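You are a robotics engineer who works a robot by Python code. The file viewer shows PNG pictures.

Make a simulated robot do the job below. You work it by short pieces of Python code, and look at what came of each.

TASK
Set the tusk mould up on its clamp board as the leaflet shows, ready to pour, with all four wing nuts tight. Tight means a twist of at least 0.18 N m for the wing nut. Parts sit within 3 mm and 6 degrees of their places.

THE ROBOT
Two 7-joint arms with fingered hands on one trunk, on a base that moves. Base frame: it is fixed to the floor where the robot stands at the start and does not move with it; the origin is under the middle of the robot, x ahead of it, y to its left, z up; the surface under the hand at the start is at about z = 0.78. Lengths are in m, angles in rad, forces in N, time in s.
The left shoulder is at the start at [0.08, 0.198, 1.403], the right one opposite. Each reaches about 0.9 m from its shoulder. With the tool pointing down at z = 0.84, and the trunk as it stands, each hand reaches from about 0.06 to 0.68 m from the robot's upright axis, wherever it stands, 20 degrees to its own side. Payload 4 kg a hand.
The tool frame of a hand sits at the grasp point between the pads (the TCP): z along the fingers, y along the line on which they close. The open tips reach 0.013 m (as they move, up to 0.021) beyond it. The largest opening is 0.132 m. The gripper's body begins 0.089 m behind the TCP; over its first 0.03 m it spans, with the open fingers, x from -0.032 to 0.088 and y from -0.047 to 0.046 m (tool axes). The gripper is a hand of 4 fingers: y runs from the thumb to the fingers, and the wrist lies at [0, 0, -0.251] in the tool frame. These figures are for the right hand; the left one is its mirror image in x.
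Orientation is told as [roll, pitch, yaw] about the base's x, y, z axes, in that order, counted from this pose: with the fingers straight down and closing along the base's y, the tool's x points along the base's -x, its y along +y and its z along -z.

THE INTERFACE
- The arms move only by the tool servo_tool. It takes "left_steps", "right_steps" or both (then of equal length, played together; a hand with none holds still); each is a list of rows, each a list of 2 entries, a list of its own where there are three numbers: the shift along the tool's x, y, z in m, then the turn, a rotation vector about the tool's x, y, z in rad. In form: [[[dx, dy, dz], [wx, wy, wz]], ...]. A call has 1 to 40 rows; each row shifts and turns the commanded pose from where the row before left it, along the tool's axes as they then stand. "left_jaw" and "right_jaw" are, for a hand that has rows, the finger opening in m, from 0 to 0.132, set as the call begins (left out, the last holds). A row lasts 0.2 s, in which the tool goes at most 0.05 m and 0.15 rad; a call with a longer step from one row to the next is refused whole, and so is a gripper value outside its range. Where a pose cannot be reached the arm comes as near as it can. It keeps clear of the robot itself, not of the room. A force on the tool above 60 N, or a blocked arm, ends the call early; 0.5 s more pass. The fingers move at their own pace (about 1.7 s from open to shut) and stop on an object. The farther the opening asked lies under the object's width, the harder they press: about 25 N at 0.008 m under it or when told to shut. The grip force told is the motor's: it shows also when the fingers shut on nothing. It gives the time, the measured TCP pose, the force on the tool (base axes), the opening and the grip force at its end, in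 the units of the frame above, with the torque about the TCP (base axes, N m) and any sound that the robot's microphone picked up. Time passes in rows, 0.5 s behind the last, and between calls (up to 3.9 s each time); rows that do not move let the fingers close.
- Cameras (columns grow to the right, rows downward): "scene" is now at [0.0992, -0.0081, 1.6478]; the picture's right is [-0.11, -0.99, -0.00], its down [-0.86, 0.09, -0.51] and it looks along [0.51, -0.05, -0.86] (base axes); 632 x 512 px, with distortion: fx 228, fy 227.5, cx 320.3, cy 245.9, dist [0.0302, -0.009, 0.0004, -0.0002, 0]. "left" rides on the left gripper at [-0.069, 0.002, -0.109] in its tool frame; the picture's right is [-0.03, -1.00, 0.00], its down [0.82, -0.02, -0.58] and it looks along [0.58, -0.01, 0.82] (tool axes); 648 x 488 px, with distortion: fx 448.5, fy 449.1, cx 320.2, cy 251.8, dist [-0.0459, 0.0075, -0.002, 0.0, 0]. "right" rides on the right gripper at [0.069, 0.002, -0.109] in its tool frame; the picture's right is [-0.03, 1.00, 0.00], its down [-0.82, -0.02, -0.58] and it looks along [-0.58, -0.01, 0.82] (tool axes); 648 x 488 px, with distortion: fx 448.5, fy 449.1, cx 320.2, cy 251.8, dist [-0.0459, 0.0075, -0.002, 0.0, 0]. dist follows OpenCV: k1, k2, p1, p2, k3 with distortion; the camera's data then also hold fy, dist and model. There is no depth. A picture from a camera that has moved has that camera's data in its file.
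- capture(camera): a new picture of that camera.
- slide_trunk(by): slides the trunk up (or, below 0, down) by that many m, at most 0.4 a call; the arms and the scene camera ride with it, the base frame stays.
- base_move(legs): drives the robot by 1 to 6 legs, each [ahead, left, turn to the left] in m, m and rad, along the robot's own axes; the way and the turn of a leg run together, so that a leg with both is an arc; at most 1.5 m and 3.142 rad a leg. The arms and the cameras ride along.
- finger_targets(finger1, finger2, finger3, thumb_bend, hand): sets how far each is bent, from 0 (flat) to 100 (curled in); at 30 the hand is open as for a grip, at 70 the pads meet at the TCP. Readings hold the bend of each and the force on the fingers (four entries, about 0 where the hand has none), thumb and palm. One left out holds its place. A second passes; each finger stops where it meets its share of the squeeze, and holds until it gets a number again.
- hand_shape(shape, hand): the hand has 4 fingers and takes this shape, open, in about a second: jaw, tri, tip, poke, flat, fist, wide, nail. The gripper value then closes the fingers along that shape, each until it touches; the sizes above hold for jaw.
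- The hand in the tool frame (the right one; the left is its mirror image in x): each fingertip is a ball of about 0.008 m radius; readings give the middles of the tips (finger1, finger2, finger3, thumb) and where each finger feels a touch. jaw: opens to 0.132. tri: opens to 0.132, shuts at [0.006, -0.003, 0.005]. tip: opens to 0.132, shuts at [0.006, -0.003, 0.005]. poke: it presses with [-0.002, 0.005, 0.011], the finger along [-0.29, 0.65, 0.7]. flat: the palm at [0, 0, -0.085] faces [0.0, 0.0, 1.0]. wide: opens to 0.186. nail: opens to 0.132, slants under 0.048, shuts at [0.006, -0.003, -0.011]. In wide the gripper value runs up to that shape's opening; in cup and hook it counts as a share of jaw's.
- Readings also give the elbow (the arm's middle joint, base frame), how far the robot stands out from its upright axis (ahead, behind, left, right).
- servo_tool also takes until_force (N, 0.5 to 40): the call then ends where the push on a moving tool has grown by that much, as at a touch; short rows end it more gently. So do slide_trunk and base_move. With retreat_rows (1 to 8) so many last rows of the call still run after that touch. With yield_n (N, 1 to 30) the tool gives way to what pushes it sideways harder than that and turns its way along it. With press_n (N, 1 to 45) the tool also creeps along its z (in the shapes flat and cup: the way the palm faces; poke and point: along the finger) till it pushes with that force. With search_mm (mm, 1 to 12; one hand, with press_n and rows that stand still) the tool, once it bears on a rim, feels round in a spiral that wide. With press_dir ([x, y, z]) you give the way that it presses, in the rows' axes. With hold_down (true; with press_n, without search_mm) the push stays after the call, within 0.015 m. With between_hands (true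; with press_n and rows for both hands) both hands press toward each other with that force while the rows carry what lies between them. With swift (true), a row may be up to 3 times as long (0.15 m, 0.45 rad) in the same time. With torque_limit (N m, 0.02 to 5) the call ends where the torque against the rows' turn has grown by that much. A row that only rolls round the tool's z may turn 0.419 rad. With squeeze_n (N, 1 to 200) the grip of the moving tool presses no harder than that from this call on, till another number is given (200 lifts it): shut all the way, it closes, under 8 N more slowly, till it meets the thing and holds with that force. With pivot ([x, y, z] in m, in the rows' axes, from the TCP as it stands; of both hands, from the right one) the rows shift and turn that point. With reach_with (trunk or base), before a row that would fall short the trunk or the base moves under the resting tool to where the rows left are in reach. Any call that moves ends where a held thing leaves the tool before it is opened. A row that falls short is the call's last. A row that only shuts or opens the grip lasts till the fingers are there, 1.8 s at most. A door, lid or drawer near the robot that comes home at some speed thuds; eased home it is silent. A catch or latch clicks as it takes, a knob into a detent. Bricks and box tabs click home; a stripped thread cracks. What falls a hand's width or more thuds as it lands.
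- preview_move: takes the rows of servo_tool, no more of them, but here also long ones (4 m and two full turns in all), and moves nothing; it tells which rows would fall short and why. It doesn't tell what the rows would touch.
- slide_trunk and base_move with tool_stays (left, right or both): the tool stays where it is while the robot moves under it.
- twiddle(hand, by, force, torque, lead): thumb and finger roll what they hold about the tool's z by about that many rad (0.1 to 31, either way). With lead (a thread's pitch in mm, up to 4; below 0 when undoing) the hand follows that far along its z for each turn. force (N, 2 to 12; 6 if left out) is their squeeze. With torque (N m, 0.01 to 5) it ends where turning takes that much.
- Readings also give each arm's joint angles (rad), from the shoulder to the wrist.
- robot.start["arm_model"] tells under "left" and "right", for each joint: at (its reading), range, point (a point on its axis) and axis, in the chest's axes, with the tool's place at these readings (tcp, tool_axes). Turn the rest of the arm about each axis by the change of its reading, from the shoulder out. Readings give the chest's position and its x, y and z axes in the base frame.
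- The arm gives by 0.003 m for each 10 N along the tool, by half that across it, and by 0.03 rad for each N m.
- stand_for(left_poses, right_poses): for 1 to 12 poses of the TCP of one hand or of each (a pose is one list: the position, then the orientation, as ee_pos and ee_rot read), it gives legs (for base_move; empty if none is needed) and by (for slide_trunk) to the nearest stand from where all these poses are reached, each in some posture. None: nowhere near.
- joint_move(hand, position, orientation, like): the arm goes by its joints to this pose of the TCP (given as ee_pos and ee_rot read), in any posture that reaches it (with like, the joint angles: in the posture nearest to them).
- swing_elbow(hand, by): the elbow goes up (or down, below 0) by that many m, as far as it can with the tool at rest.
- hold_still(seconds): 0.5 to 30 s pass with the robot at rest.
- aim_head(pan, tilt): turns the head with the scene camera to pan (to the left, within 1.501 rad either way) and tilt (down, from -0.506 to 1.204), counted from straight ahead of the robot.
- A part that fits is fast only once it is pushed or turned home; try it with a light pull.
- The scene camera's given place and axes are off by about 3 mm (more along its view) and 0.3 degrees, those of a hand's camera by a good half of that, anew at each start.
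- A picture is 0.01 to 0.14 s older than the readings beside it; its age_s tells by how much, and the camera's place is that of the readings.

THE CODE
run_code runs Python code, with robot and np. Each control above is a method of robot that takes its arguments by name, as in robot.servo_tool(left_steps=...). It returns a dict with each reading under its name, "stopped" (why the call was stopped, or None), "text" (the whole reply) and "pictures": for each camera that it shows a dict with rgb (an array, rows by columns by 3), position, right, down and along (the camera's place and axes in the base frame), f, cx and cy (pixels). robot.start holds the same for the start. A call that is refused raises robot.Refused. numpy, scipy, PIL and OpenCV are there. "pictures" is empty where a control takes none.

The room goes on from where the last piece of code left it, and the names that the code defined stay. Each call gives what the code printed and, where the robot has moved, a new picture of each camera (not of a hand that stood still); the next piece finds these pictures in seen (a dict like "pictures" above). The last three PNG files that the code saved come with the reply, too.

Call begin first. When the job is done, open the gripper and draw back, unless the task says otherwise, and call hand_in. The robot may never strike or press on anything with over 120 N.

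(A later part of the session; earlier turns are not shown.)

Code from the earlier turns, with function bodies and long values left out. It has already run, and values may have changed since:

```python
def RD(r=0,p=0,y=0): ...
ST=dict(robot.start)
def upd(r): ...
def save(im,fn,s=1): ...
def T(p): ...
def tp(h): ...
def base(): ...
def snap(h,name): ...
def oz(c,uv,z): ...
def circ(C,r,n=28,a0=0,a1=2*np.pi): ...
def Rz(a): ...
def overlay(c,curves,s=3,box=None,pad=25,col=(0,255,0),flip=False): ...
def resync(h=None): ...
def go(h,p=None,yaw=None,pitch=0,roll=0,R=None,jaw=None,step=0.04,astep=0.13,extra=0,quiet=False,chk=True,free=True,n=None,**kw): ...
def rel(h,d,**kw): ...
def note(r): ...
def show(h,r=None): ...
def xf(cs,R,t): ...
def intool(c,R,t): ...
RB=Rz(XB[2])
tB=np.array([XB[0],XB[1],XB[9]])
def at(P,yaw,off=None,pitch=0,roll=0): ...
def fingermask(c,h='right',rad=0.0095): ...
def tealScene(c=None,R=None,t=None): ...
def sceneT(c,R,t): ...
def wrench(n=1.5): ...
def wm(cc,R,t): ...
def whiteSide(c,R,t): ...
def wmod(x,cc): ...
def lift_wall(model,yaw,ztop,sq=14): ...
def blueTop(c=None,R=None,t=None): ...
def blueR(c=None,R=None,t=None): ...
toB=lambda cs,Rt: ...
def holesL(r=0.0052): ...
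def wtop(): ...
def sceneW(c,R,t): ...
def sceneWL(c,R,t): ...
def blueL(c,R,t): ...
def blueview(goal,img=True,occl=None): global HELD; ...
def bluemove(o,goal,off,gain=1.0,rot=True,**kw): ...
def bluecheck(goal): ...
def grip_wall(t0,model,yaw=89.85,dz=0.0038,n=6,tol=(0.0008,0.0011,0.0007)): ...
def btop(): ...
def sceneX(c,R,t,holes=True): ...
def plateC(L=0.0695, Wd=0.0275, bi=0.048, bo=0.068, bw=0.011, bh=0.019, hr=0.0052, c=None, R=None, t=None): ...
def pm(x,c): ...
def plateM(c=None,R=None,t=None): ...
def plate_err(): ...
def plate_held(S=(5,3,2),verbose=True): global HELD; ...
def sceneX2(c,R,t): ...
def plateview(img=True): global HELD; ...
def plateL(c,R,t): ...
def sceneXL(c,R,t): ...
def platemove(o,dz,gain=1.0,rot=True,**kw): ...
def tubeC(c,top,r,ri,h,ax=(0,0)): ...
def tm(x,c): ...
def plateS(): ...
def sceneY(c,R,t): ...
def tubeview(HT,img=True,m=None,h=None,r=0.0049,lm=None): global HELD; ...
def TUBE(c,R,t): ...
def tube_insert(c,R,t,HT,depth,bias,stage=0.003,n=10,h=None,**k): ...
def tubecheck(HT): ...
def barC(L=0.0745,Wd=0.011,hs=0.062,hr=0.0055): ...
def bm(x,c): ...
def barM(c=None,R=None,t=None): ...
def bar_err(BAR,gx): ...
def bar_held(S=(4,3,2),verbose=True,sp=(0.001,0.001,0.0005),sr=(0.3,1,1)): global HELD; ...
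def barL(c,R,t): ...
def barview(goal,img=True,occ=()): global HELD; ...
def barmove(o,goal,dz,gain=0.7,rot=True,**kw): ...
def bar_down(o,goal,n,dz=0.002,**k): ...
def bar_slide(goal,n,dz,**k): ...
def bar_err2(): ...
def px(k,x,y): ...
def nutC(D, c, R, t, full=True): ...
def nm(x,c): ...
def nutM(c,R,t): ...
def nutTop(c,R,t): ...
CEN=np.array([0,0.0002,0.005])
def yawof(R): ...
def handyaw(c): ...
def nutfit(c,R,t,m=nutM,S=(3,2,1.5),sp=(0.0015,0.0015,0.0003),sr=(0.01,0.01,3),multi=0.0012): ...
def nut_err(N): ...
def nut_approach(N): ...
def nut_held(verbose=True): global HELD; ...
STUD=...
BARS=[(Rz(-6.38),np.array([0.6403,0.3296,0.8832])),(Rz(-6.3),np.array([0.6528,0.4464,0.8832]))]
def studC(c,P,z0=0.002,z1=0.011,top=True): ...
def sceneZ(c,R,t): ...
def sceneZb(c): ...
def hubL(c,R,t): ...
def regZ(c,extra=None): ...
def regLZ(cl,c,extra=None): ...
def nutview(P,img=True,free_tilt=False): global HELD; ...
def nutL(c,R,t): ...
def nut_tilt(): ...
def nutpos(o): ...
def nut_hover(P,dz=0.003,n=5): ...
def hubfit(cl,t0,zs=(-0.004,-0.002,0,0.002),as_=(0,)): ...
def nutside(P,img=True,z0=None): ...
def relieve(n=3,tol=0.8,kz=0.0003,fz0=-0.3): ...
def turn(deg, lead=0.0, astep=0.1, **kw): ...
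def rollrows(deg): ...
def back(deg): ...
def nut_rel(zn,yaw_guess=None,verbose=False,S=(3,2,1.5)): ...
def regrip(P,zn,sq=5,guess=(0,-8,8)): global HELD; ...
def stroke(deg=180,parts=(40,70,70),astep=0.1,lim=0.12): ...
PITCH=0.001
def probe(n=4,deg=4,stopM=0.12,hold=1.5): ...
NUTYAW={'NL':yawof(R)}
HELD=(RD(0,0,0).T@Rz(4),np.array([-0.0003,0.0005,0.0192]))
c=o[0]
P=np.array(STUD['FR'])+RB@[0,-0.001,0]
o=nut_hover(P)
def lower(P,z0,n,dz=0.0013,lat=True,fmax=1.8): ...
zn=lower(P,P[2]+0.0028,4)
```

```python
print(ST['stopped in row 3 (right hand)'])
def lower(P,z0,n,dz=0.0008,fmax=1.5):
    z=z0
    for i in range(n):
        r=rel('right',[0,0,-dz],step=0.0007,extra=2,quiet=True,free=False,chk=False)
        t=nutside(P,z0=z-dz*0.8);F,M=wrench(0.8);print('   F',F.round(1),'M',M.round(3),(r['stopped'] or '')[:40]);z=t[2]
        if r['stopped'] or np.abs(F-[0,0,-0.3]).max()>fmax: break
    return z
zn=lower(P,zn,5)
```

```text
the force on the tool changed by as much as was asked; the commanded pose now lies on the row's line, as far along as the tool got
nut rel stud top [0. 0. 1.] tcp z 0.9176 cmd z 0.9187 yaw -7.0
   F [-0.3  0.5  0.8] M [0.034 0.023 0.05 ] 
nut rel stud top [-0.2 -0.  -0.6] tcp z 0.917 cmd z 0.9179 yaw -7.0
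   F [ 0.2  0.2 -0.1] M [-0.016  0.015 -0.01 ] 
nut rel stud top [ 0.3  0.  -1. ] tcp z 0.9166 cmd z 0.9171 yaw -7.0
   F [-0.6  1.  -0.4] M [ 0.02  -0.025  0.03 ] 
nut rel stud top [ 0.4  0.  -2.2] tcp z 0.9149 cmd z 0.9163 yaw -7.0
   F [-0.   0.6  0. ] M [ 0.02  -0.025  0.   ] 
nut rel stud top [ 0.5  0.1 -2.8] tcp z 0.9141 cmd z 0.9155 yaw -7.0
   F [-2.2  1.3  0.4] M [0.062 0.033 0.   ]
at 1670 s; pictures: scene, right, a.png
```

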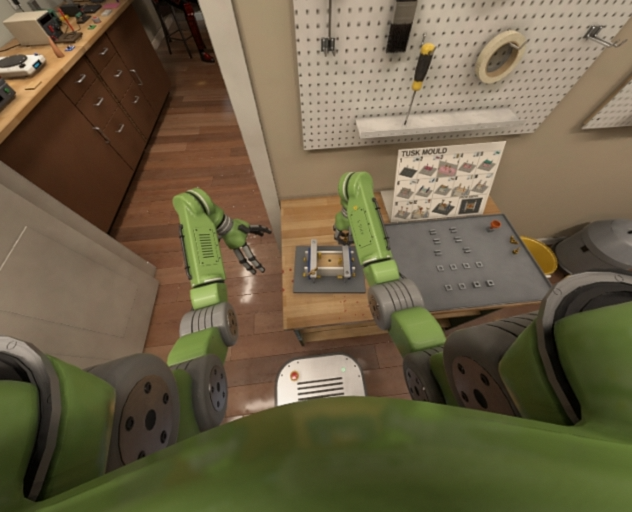

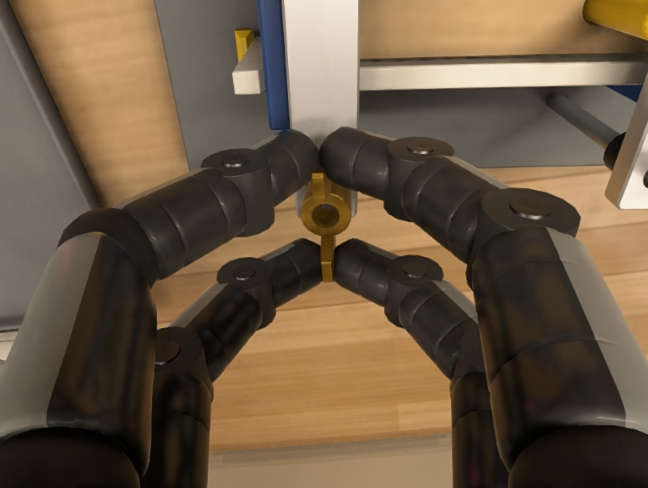

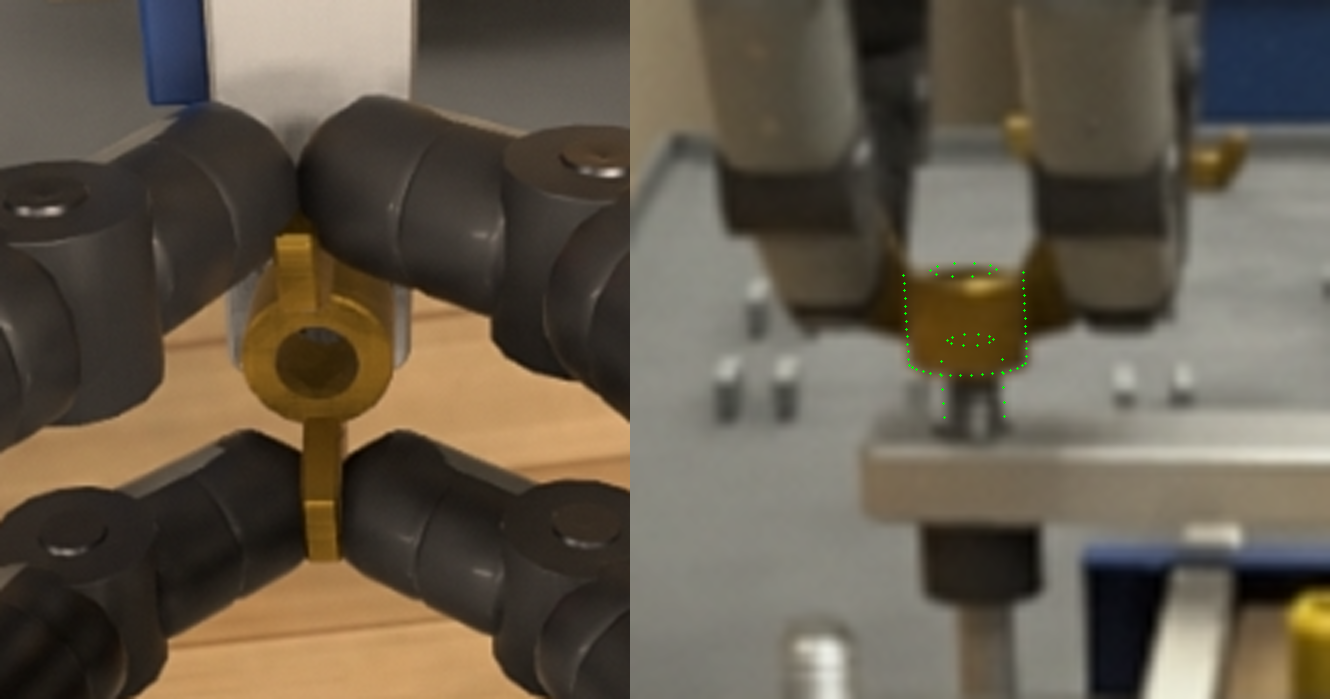

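```python
rel('right',RB@[-0.0007,0.0006,0],extra=2,quiet=True,free=False)
print(relieve(3,tol=0.8))
zn=lower(P,zn,3)
```

```text
(array([-0.1555,  0.0179, -0.02  ]), array([ 0.0504,  0.0077, -0.01  ]))
nut rel stud top [ 0.1  0.  -3.8] tcp z 0.914 cmd z 0.9147 yaw -7.0
   F [ 0.2 -0.2 -0.7] M [-0.02   0.025  0.02 ] 
nut rel stud top [-0.  -0.  -5.1] tcp z 0.9123 cmd z 0.9139 yaw -7.0
   F [ 0.3 -0.1 -0.3] M [ 0.013 -0.006 -0.01 ] 
nut rel stud top [ 0.1  0.  -6.9] tcp z 0.9113 cmd z 0.9131 yaw -7.0
   F [-0.2  2.4 -0.3] M [-0.004  0.041  0.01 ]
at 1676 s; pictures: scene, a.png
```

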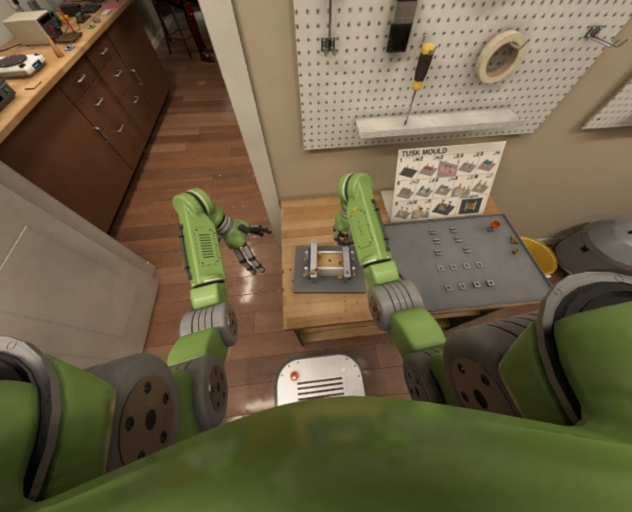

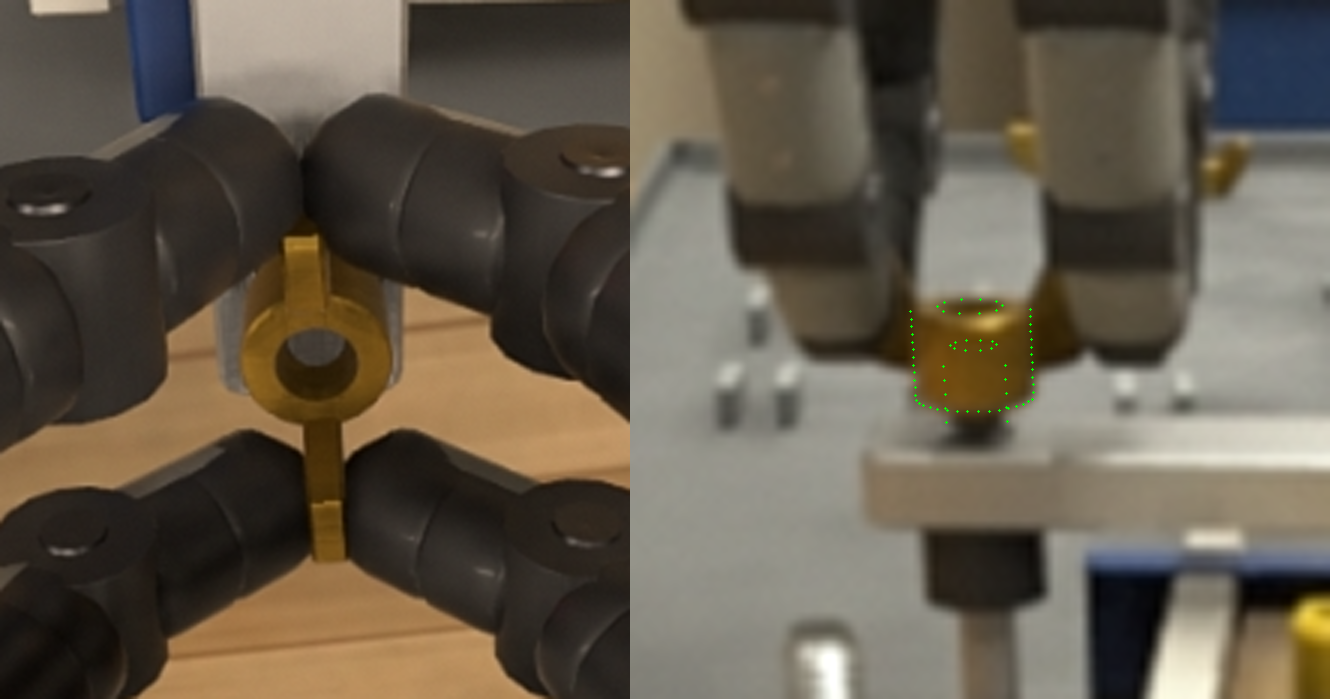

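```python
def start_thread(P,zn):
    print(relieve(3))
    rel('right',[0,0,-0.0004],extra=2,quiet=True,free=False);print(wrench(0.8))
    d,stop=stroke(parts=(25,35,40),astep=0.08)
    F0,M=relieve(3);z0=T(ST['right_ee_pos'])[2]
    rel('right',[0,0,0.0015],step=0.0005,extra=2,quiet=True,free=False);F,M=wrench(1.0);print('pull',F0.round(1),F.round(1),(T(ST['right_ee_pos'])[2]-z0).round(4))
    rel('right',[0,0,-0.0013],step=0.0005,extra=2,quiet=True,free=False);print(wrench(0.8))
    return d
d=start_thread(P,zn);t=nutside(P,z0=zn)
print(ST.get("right joints allow a turn about the tool's z of"),ST['right_joint angles'])
```

```text
(array([-0.3161,  0.1085, -0.1   ]), array([-0.0453,  0.0367, -0.02  ]))
(array([-0.3673,  1.3029, -0.89  ]), array([-0.0137,  0.0376,  0.02  ]))
  turned 25 F [-0.1  2.1  1.6] Mz 0.01 
  turned 60 F [ 3.9  6.5 -1.3] Mz 0.06 
  turned 100 F [5.9 3.9 0.2] Mz 0.04 
pull [ 0.3 -0.2 -0.1] [-2.2 -0.9 -2.6] 0.0006
(array([-1.0441, -1.167 , -1.23  ]), array([0.012 , 0.0256, 0.05  ]))
nut rel stud top [-0.1 -0.  -7.5] tcp z 0.9116 cmd z 0.9128 yaw -106.0
[0.524, -5.934] [-0.133, 0.14, 0.539, 1.255, 2.154, 2.498, 2.581]
at 1697 s; pictures: scene, right, a.png
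```

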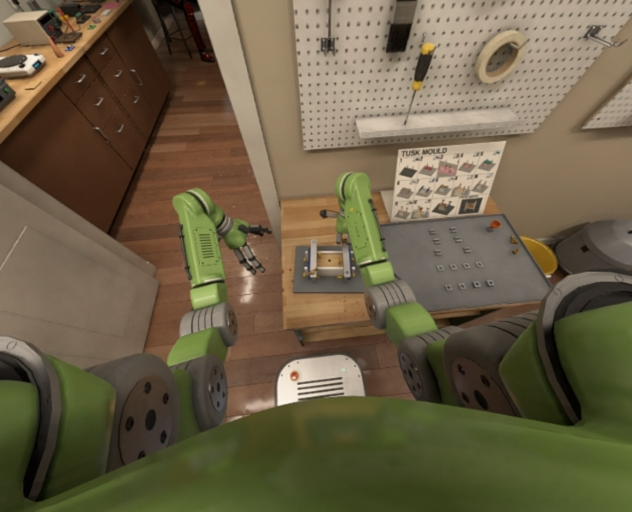

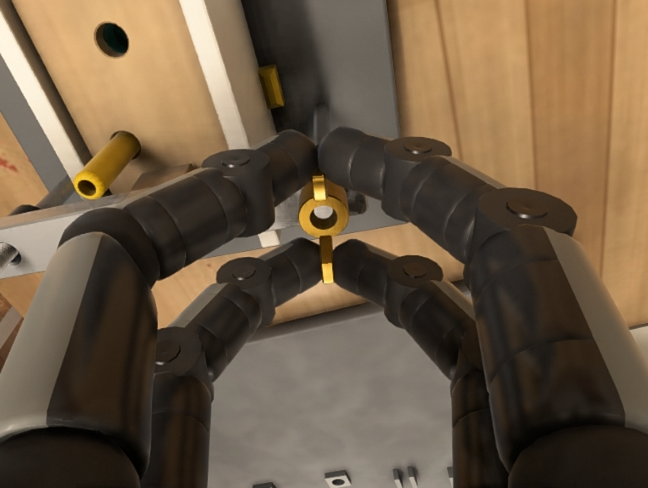

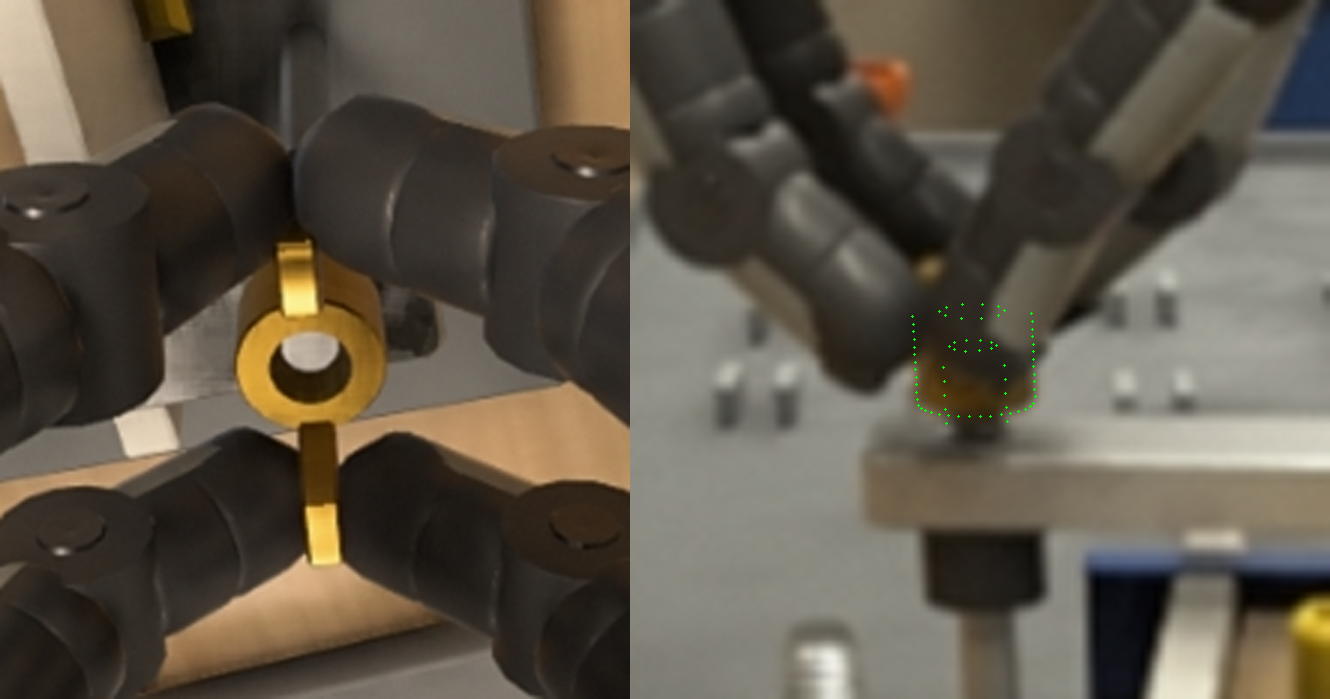

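```python
def cycle(P,zn,n,first_back=None,astep=0.08,parts=(35,45,50,50)):
    stop=False
    for k in range(n):
        back(first_back if (k==0 and first_back) else 180); resync('right'); t=nutside(P,z0=zn-PITCH/2); zn=t[2]; regrip(P,zn)
        d,stop=stroke(parts=parts,astep=astep if zn-P[2]>-0.0105 else 0.05)
        if stop: break
    return zn,stop
zn,stop=cycle(P,t[2],3)
```

```text
nut rel stud top [ 0.   0.  -7.3] tcp z 0.9109 cmd z 0.9109 yaw 73.0
  grip: tries 2 err [-0.2  0.1  0.1] dy -0.2 [4.8, 4.7, 4.3] 4.5 F [-0.7 -0.8  0.5] w 0.0009
  turned 35 F [-0.5 -2.7 -2. ] Mz -0.01 
  turned 80 F [ 2.  -1.7  0.1] Mz 0.03 
  turned 130 F [-1.4 -2.  -0.7] Mz 0.04 
  turned 180 F [-3.1 -1.5 -0. ] Mz 0.02 
nut rel stud top [ 0.1  0.  -7.9] tcp z 0.9094 cmd z 0.9094 yaw 77.0
  grip: tries 5 err [-0.2  0.   1.1] dy 0.2 [4.5, 4.1, 4.0] 5.8 F [0.9 0.1 0.2] w 0.0
  turned 35 F [ 3.3  1.4 -0.2] Mz 0.0 
  turned 80 F [ 0.7 -1.2  0.2] Mz 0.01 
  turned 130 F [-0.1 -1.2  0.4] Mz 0.0 
  turned 180 F [-0.1 -2.1 -0.3] Mz 0.02 
nut rel stud top [ 0.1  0.  -8.4] tcp z 0.9076 cmd z 0.9076 yaw 77.0
  grip: tries 2 err [ 0.4 -0.3  0.8] dy -0.1 [5.1, 4.4, 4.6] 3.4 F [-1.3  0.3  0.1] w 0.0026
  turned 35 F [ 0.3 -0.9 -0.2] Mz 0.02 
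  turned 80 F [ 3.   1.6 -0.2] Mz 0.01 
  turned 130 F [ 0.1  1.9 -0.9] Mz -0.01 
  turned 180 F [ 2.3 -0.8 -0.1] Mz 0.04
at 1772 s; pictures: scene, right, a.png, b.png
```

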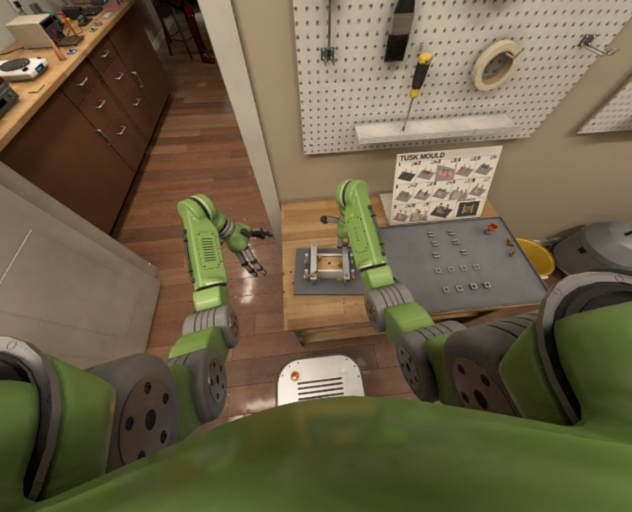

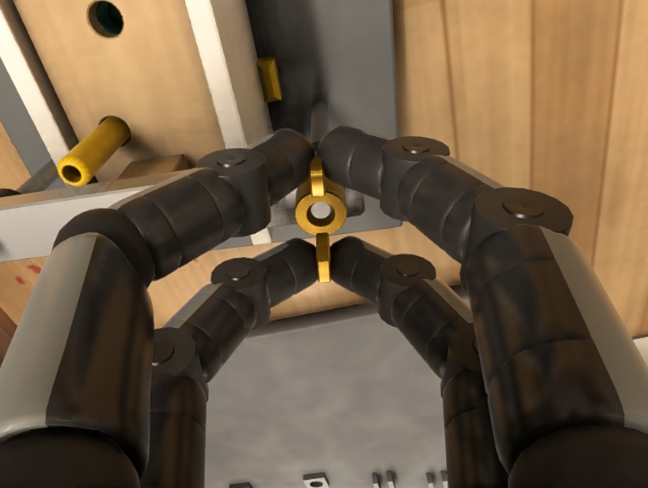

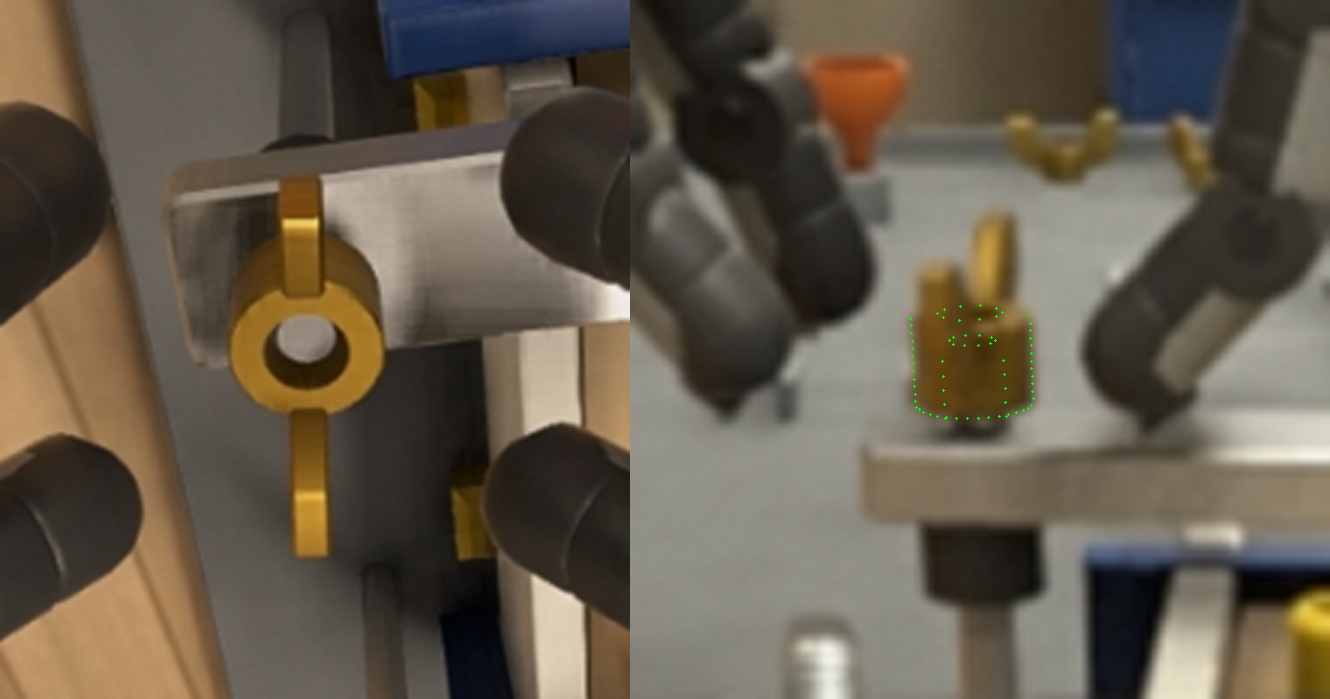

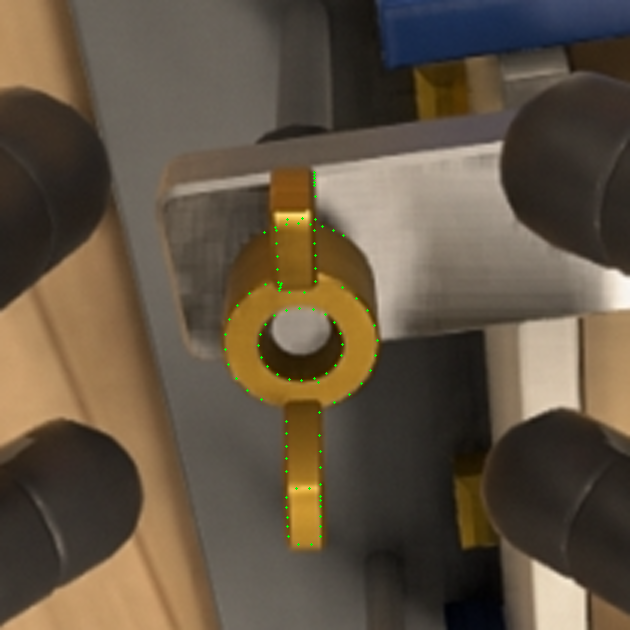

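```python
zn,stop=cycle(P,zn,4); print(stop)
```

```text
nut rel stud top [ 0.1  0.  -9.4] tcp z 0.9076 cmd z 0.9076 yaw 77.0
  grip: tries 1 err [ 0.5 -0.3  0.1] dy -0.0 [5.4, 4.9, 4.2] 6.4 F [-0.1 -1.   0.1] w 0.0001
  turned 35 F [-3.3 -1.2 -0.1] Mz 0.02 
  turned 80 F [ 2.9 -1.3  0.1] Mz 0.03 
  turned 130 F [ 2.5 -0.2 -0.4] Mz 0.01 
  turned 180 F [-0.6 -1.8  0.1] Mz 0.03 
nut rel stud top [  0.1   0.  -10.2] tcp z 0.9068 cmd z 0.9068 yaw 78.0
  grip: tries 5 err [ 0.8 -0.  -1.4] dy -0.1 [3.8, 4.4, 4.4] 3.7 F [ 0.1 -0.2  0.4] w 0.0022
  turned 35 F [1.9 1.8 0.8] Mz -0.02 
  turned 80 F [ 0.2  1.6 -0.1] Mz 0.04 
  turned 130 F [0.7 4.1 0.5] Mz 0.03 
  turned 180 F [ 2.5  1.6 -0. ] Mz 0.02 
nut rel stud top [  0.1   0.  -10.6] tcp z 0.9066 cmd z 0.9066 yaw 78.0
  grip: tries 3 err [ 0.3 -0.1  0.2] dy -0.1 [5.2, 5.2, 4.4] 5.0 F [-0.9  0.5  0.4] w 0.0002
  turned 35 F [-0.3  1.7  1.3] Mz 0.02 
  turned 80 F [ 3.3  2.1 -0.2] Mz 0.05 
  turned 130 F [ 3.3  1.2 -0.3] Mz 0.05 
  turned 180 F [-1.2 -4.   0.2] Mz 0.02 
nut rel stud top [  0.1   0.  -11. ] tcp z 0.905 cmd z 0.905 yaw 78.0
  grip: tries 2 err [-0.1  0.5  0.6] dy -0.1 [5.2, 4.7, 4.2] 5.5 F [-0.3  0.2  0.1] w 0.0001
  turned 35 F [-0.8  1.9 -0.2] Mz -0.02 
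  turned 80 F [-0.3 -0.6 -0.1] Mz 0.02 
  turned 130 F [-2.4 -0.7 -0. ] Mz 0.04 
  turned 180 F [ 0.2 -1.2  0. ] Mz 0.03 
False
at 1875 s; pictures: scene, a.png, b.png
```

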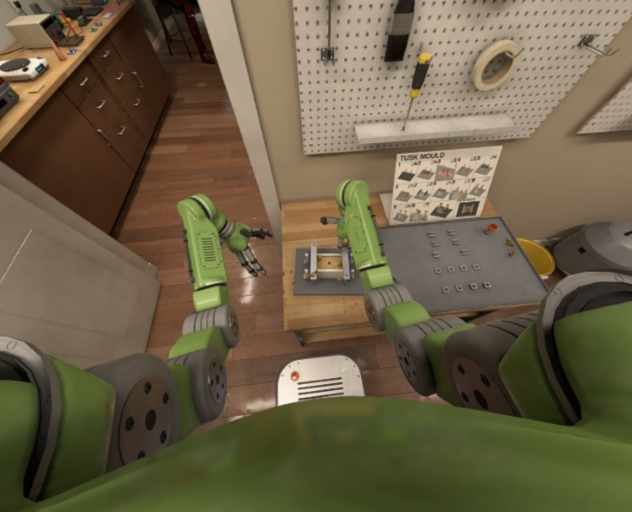

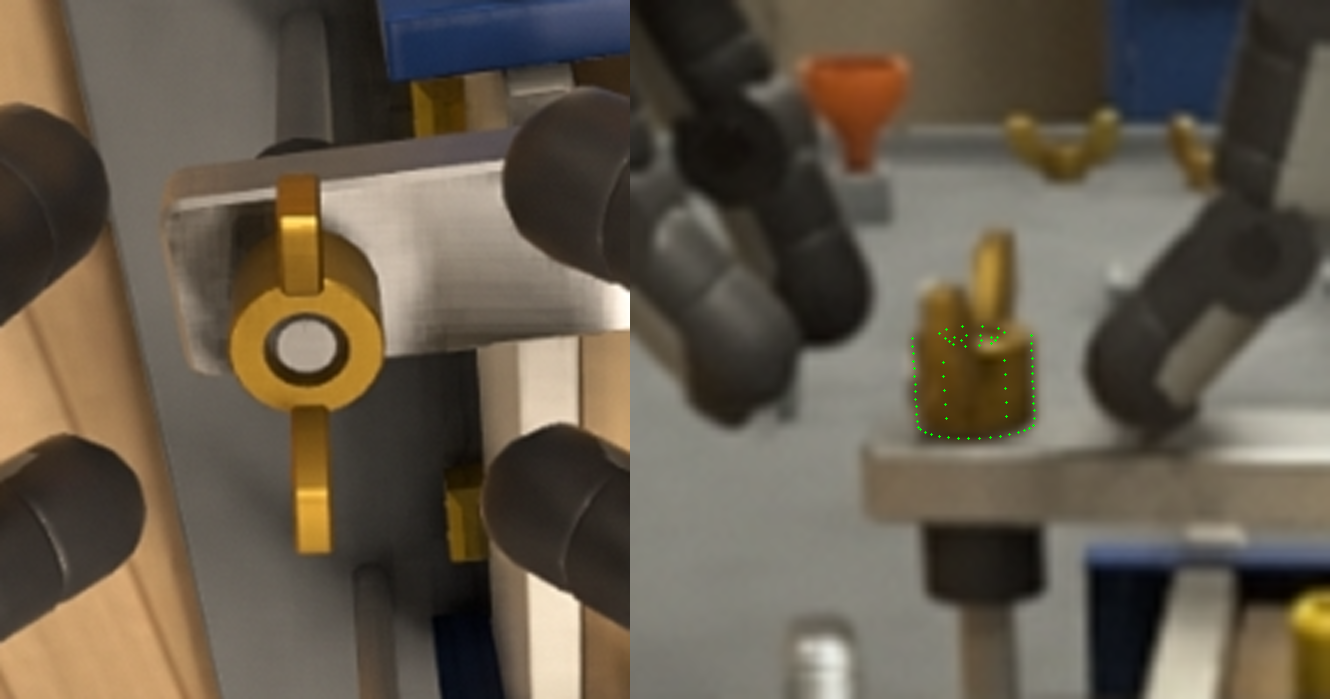

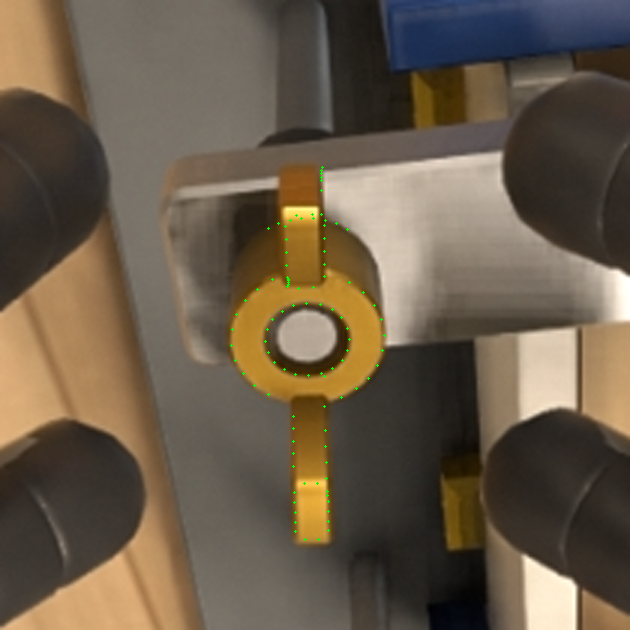

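```python
zn,stop=cycle(P,zn,3);print(stop,wrench(2),ST['right_finger forces'])
```

```text
nut rel stud top [  0.2   0.  -11.4] tcp z 0.9037 cmd z 0.9037 yaw 79.0
  grip: tries 1 err [ 0.3 -0.   0.3] dy 0.2 [5.3, 4.8, 4.3] 5.4 F [-0.1  0.5 -0.1] w 0.0002
  turned 35 F [-0.6 -0.4  0.1] Mz 0.03 
  turned 80 F [-0.2  1.6  0.4] Mz 0.04 
  turned 130 F [-0.6  1.3  0. ] Mz 0.14 
  turned 163 F [ 0.1 -1.8  0.1] Mz 0.21 stopped in row 13 (right hand): the torque grew by the amoun
True (array([ 0.117 , -1.2875, -0.04  ]), array([0.012 , 0.0256, 0.2   ])) [3.0, 6.5, 1.9, 0.0, 7.9, 0.0]
at 1906 s; pictures: scene, right, a.png, b.png
```

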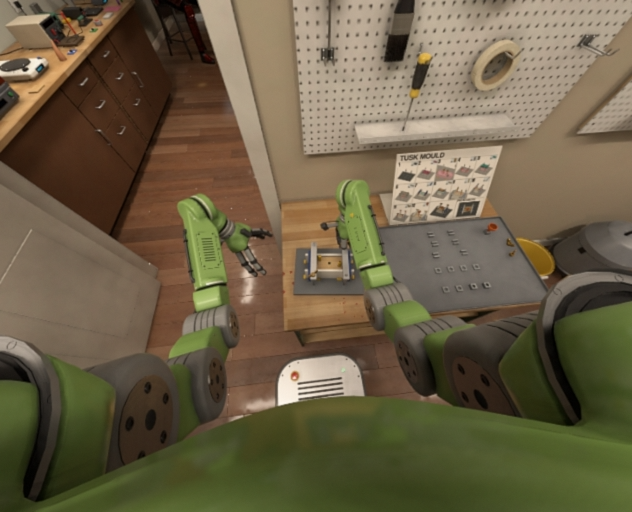

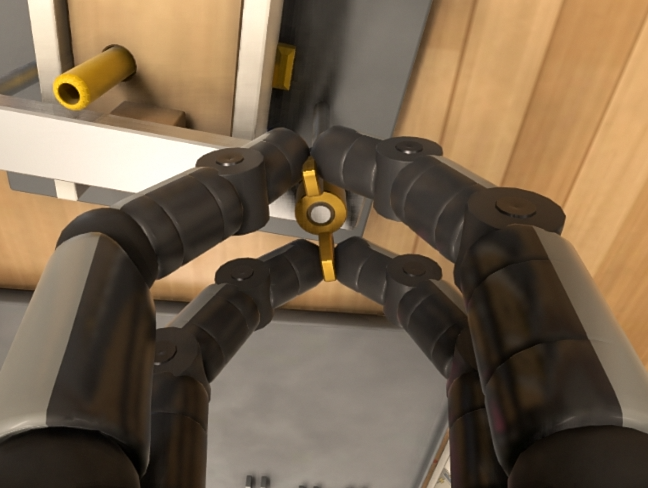

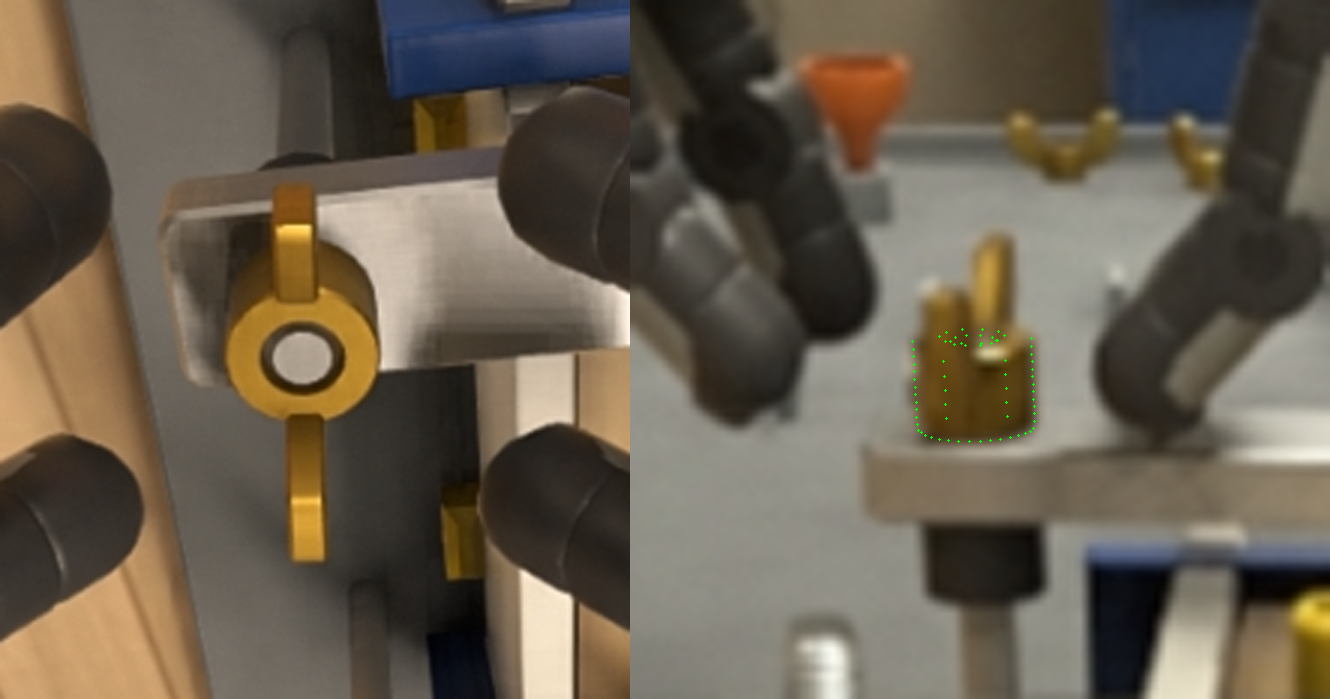

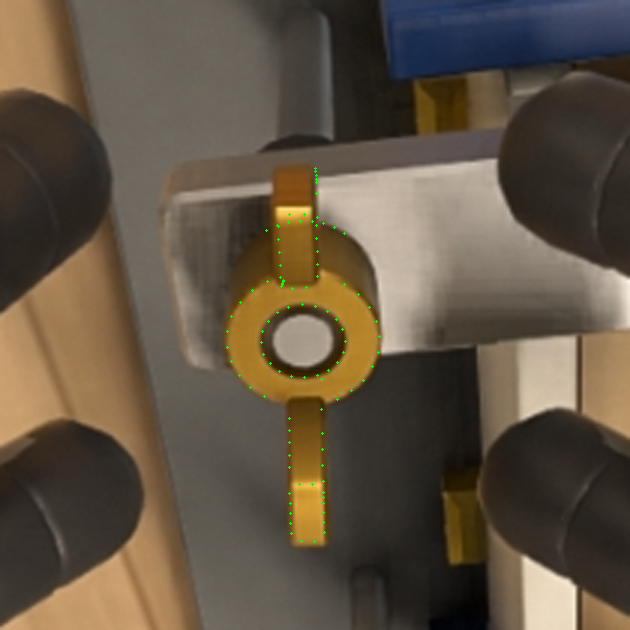

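```python
def let_go(key,zn,deg=8):
    turn(-deg,astep=0.03)
    go('right',jaw=0.036,extra=4,quiet=True,free=False)
    c,R,t,e,dy,s=nut_rel(zn,(0,-8,8),True); NUTYAW[key]=yawof(R); print(NUTYAW)
    resync('right');rel('right',[0,0,0.065],step=0.015,quiet=True,extra=1)
let_go('FR',zn-0.0004)
go('right',[0.66,0.25,0.99],yaw=0,quiet=True)
resync('left');LPARK=(np.array([0.675,0.618,0.93]),RD(0,28,84))
go('left',[0.66,0.62,1.05],quiet=True,step=0.025);show('left')
def base_ride(y,x=0.135):
    b,hd=base();r=upd(robot.base_move(legs=[[float(x-b[0]),float(y-b[1]),float(-np.radians(hd))]]));note(r);resync();print('base',base(),r['stopped'] or '',tp('left')[0],tp('right')[0])
base_ride(-0.10,0.135)
go('right',[0.655,-0.37,0.90],yaw=0,quiet=True,extra=3,step=0.025);show('right');print(ST['right_joint angles'])
```

```text
err(nut axes) [-0.  -1.4  0.8] yaw 1.7 inl 69
{'NL': np.float64(-55.825972739411455), 'FR': np.float64(-74.85445057029466)}
l t=1915 [0.6599 0.6224 1.0486] [ 0.6 28.8 82.3] F [-0.  -0.3 -0.4] M [ 0.01 -0.01 -0.04] w 0.1319 g 0.1 [0.1, 0.1, 0.0, 0.1] 
base (array([ 0.1387, -0.0946]), np.float64(0.020900255399490225))  [0.6324 0.0638 1.0484] [ 0.6283 -0.3111  0.9905]
r t=1921 [ 0.6559 -0.3694  0.8972] [-0.2  0.1 -0.2] F [-0.5  0.3  0.7] M [-0.01 -0.02  0.02] w 0.037 g 0.0 [0.0, 0.1, 0.1, 0.0] 
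[0.175, -0.072, 0.902, 0.948, 2.351, 2.22, 0.607]
at 1921 s; pictures: scene, right, left
```

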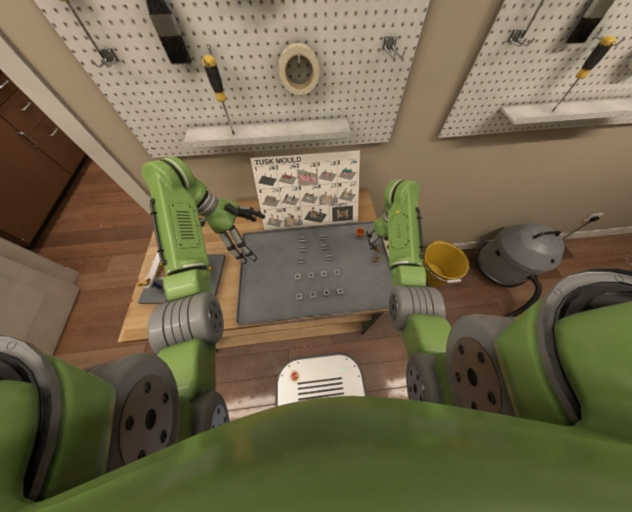

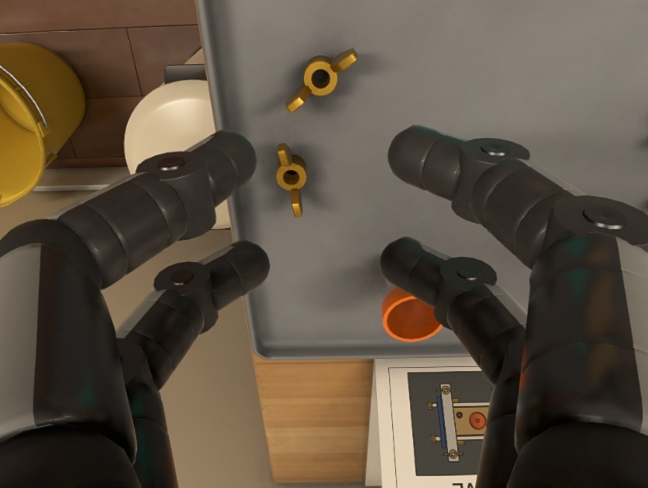

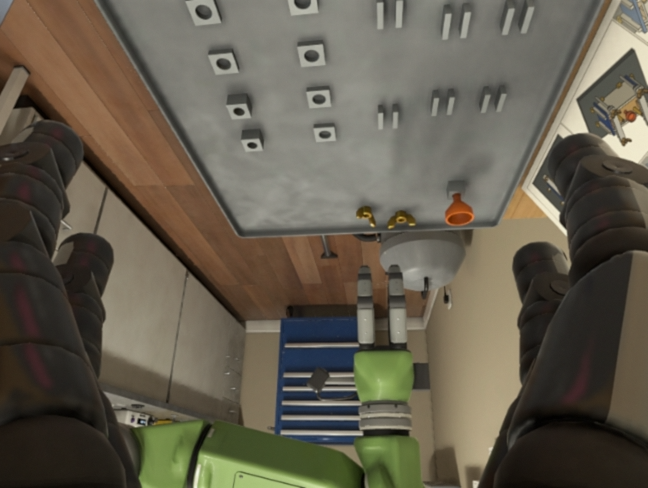

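```python
c=snap('right','n');c['mask']=fingermask(c,rad=0.0085);FV=[c]
def nut_from_px(c,pc,w1,w2):
    pc=oz(c,pc,0.7955);w1=oz(c,w1,0.8015);w2=oz(c,w2,0.8015);wy=np.degrees(np.arctan2(*(w2-w1)[1::-1]))
    R,t,s=nutfit(c,Rz(wy),np.array([pc[0],pc[1],0.7835]));print(t,yawof(R),s);return R,t
N3=nut_from_px(c,(320,77),(352,51),(291,108));N4=nut_from_px(c,(291,176),(284,147),(298,214))
print('rim',oz(c,(222,130),0.793),oz(c,(255,340),0.793),'funnel',oz(c,(412,316),0.843))
save(overlay(c,xf(nutM(c,*N3),*N3)+xf(nutM(c,*N4),*N4),4,box=[200,30,400,230]),'a.png')
```

```text
[ 0.64   -0.3707  0.7835] -52.78150987016987 97
[ 0.689  -0.3872  0.7835] 9.630821918547 76
rim [ 0.6639 -0.4197  0.793 ] [ 0.8109 -0.4198  0.793 ] funnel [ 0.7435 -0.3275  0.843 ]
at 1921 s; pictures: a.png
```

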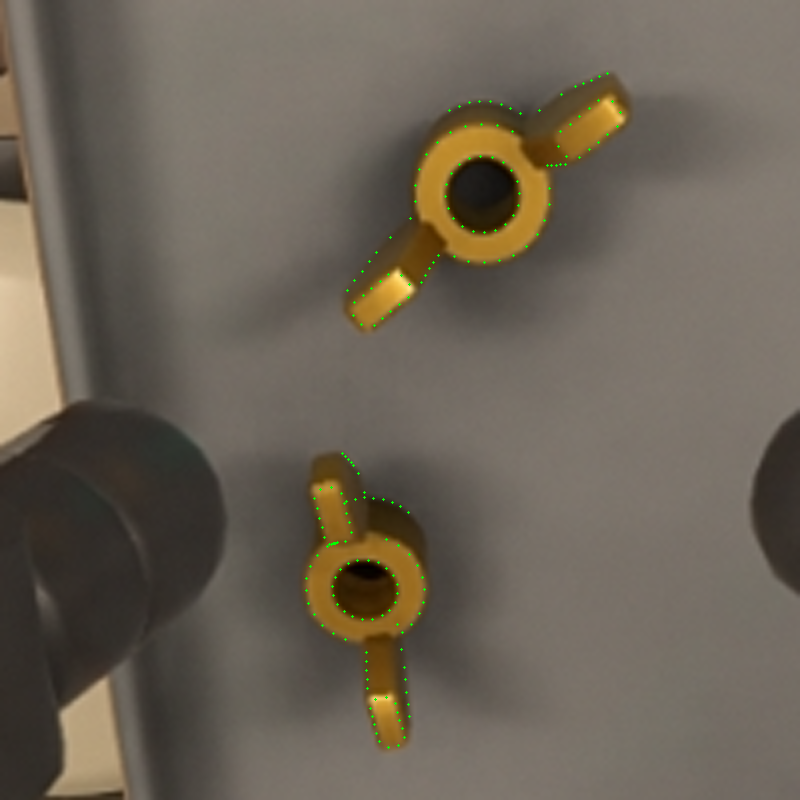

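```python
a=at(N3[1]+[0,0,0.075],yawof(N3[0]),off=CEN);go('right',a['p'],R=a['R'],jaw=0.02,quiet=True,extra=2,step=0.02)
FV.append(snap('right','f1'))
N=nut_approach(N3);show('right');print(ST['right_joint angles'])
```

```text
t [ 0.6399 -0.3684  0.7835] err(nut axes) [ -0.9   1.5 -23.5] yaw 0.6 inl 65
t [ 0.6403 -0.3696  0.7835] err(nut axes) [-1.3  0.1 -1.5] yaw -0.4 inl 64
t [ 0.639  -0.3694  0.7836] err(nut axes) [-1.   0.1 -1.3] yaw 0.0 inl 62
t [ 0.6399 -0.3703  0.7853] err(nut axes) [-1.4 -0.1  0.4] yaw -1.4 inl 67
t [ 0.6387 -0.3692  0.7852] err(nut axes) [-1.2  0.9  2. ] yaw -0.3 inl 73
t [ 0.6403 -0.3689  0.7839] err(nut axes) [0.1 0.1 0.1] yaw -1.2 inl 63
r t=1930 [ 0.6385 -0.3681  0.8042] [ -0.1  -0.2 -52.2] F [ 0.6 -0.6  0.6] M [-0.01 -0.01  0.  ] w 0.019 g 0.2 [0.1, 0.0, 0.0, 0.1] 
[0.178, 0.01, 0.532, 1.075, 2.492, 1.972, 1.655]
at 1930 s; pictures: scene, right, a.png
```

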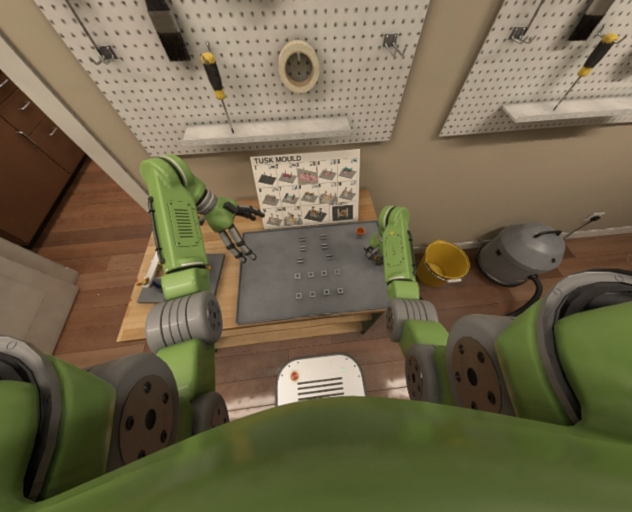

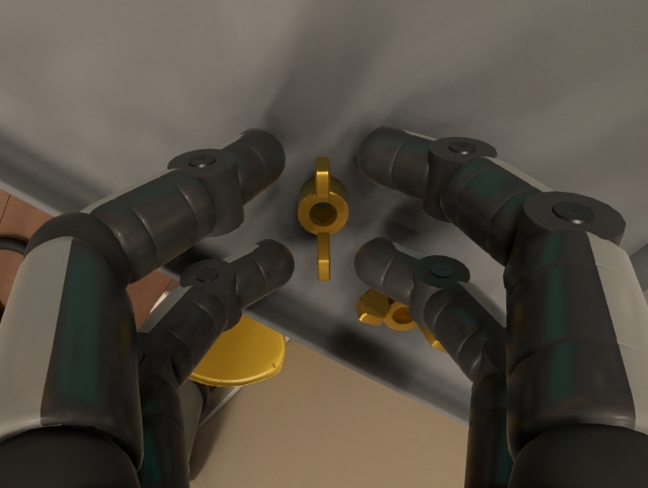

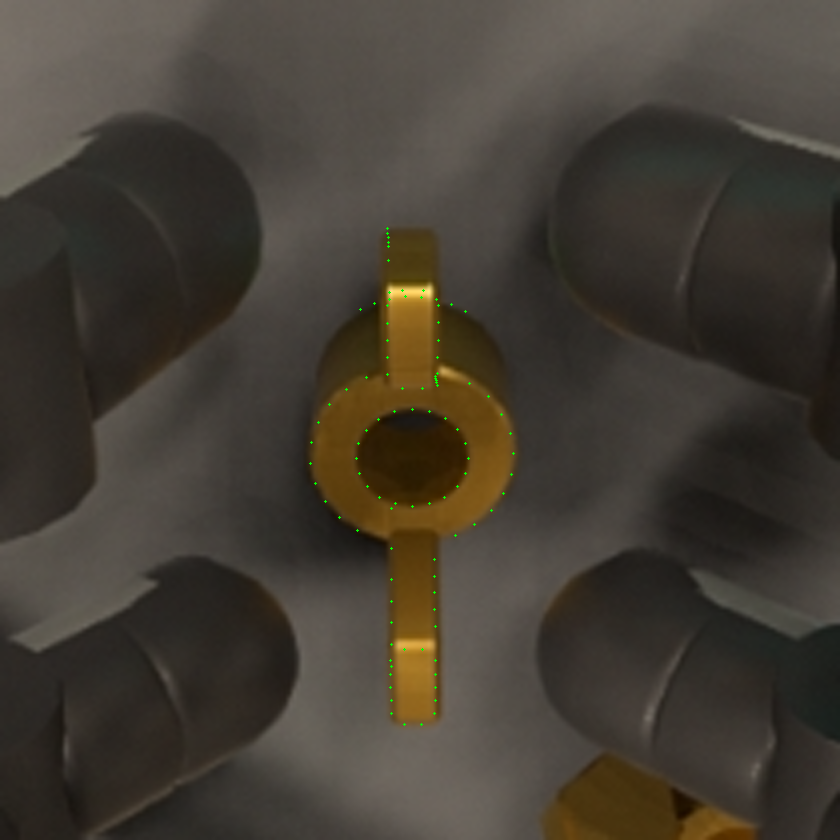

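```python
def nut_pick(N):
    global HELD
    go('right',jaw=0.0,extra=8,squeeze_n=6,free=False)
    c,R,t,e,dy=nut_err(N); HELD=intool(c,R,t); print(HELD[1]*1000)
    rel('right',[0,0,0.008],step=0.003,extra=2,quiet=True)
    rel('right',[0,0,0.03],step=0.01,extra=2)
    c,R,t=nut_held()
    save(overlay(c,xf(nutTop(c,R,t),R,t),4,box=[220,100,430,310]),'a.png')
nut_pick(N)
```

```text
r t=1932 [ 0.6386 -0.3681  0.8041] [ -0.1  -0.1 -52.2] F [-0.9  0.4 -0.4] M [0.02 0.01 0.  ] w 0.0006 g 5.9 [5.3, 5.0, 4.8, 5.3] 
t [ 0.6411 -0.3689  0.7839] err(nut axes) [0.5 0.7 0.2] yaw -0.2 inl 46
[-0.4544  0.8652 18.9974]
r t=1934 [ 0.6398 -0.3678  0.8428] [ -0.1  -0.2 -52.2] F [ 0.4  0.9 -0.8] M [0.01 0.02 0.04] w 0.0006 g 6.4 [5.3, 5.0, 5.0, 5.4] 
held [-0.6  0.6 19. ] tilt [0.2 1.1] inl 41 [5.3, 5.0, 5.0, 0.0, 5.4, 0.1]
at 1934 s; pictures: scene, right, a.png
```

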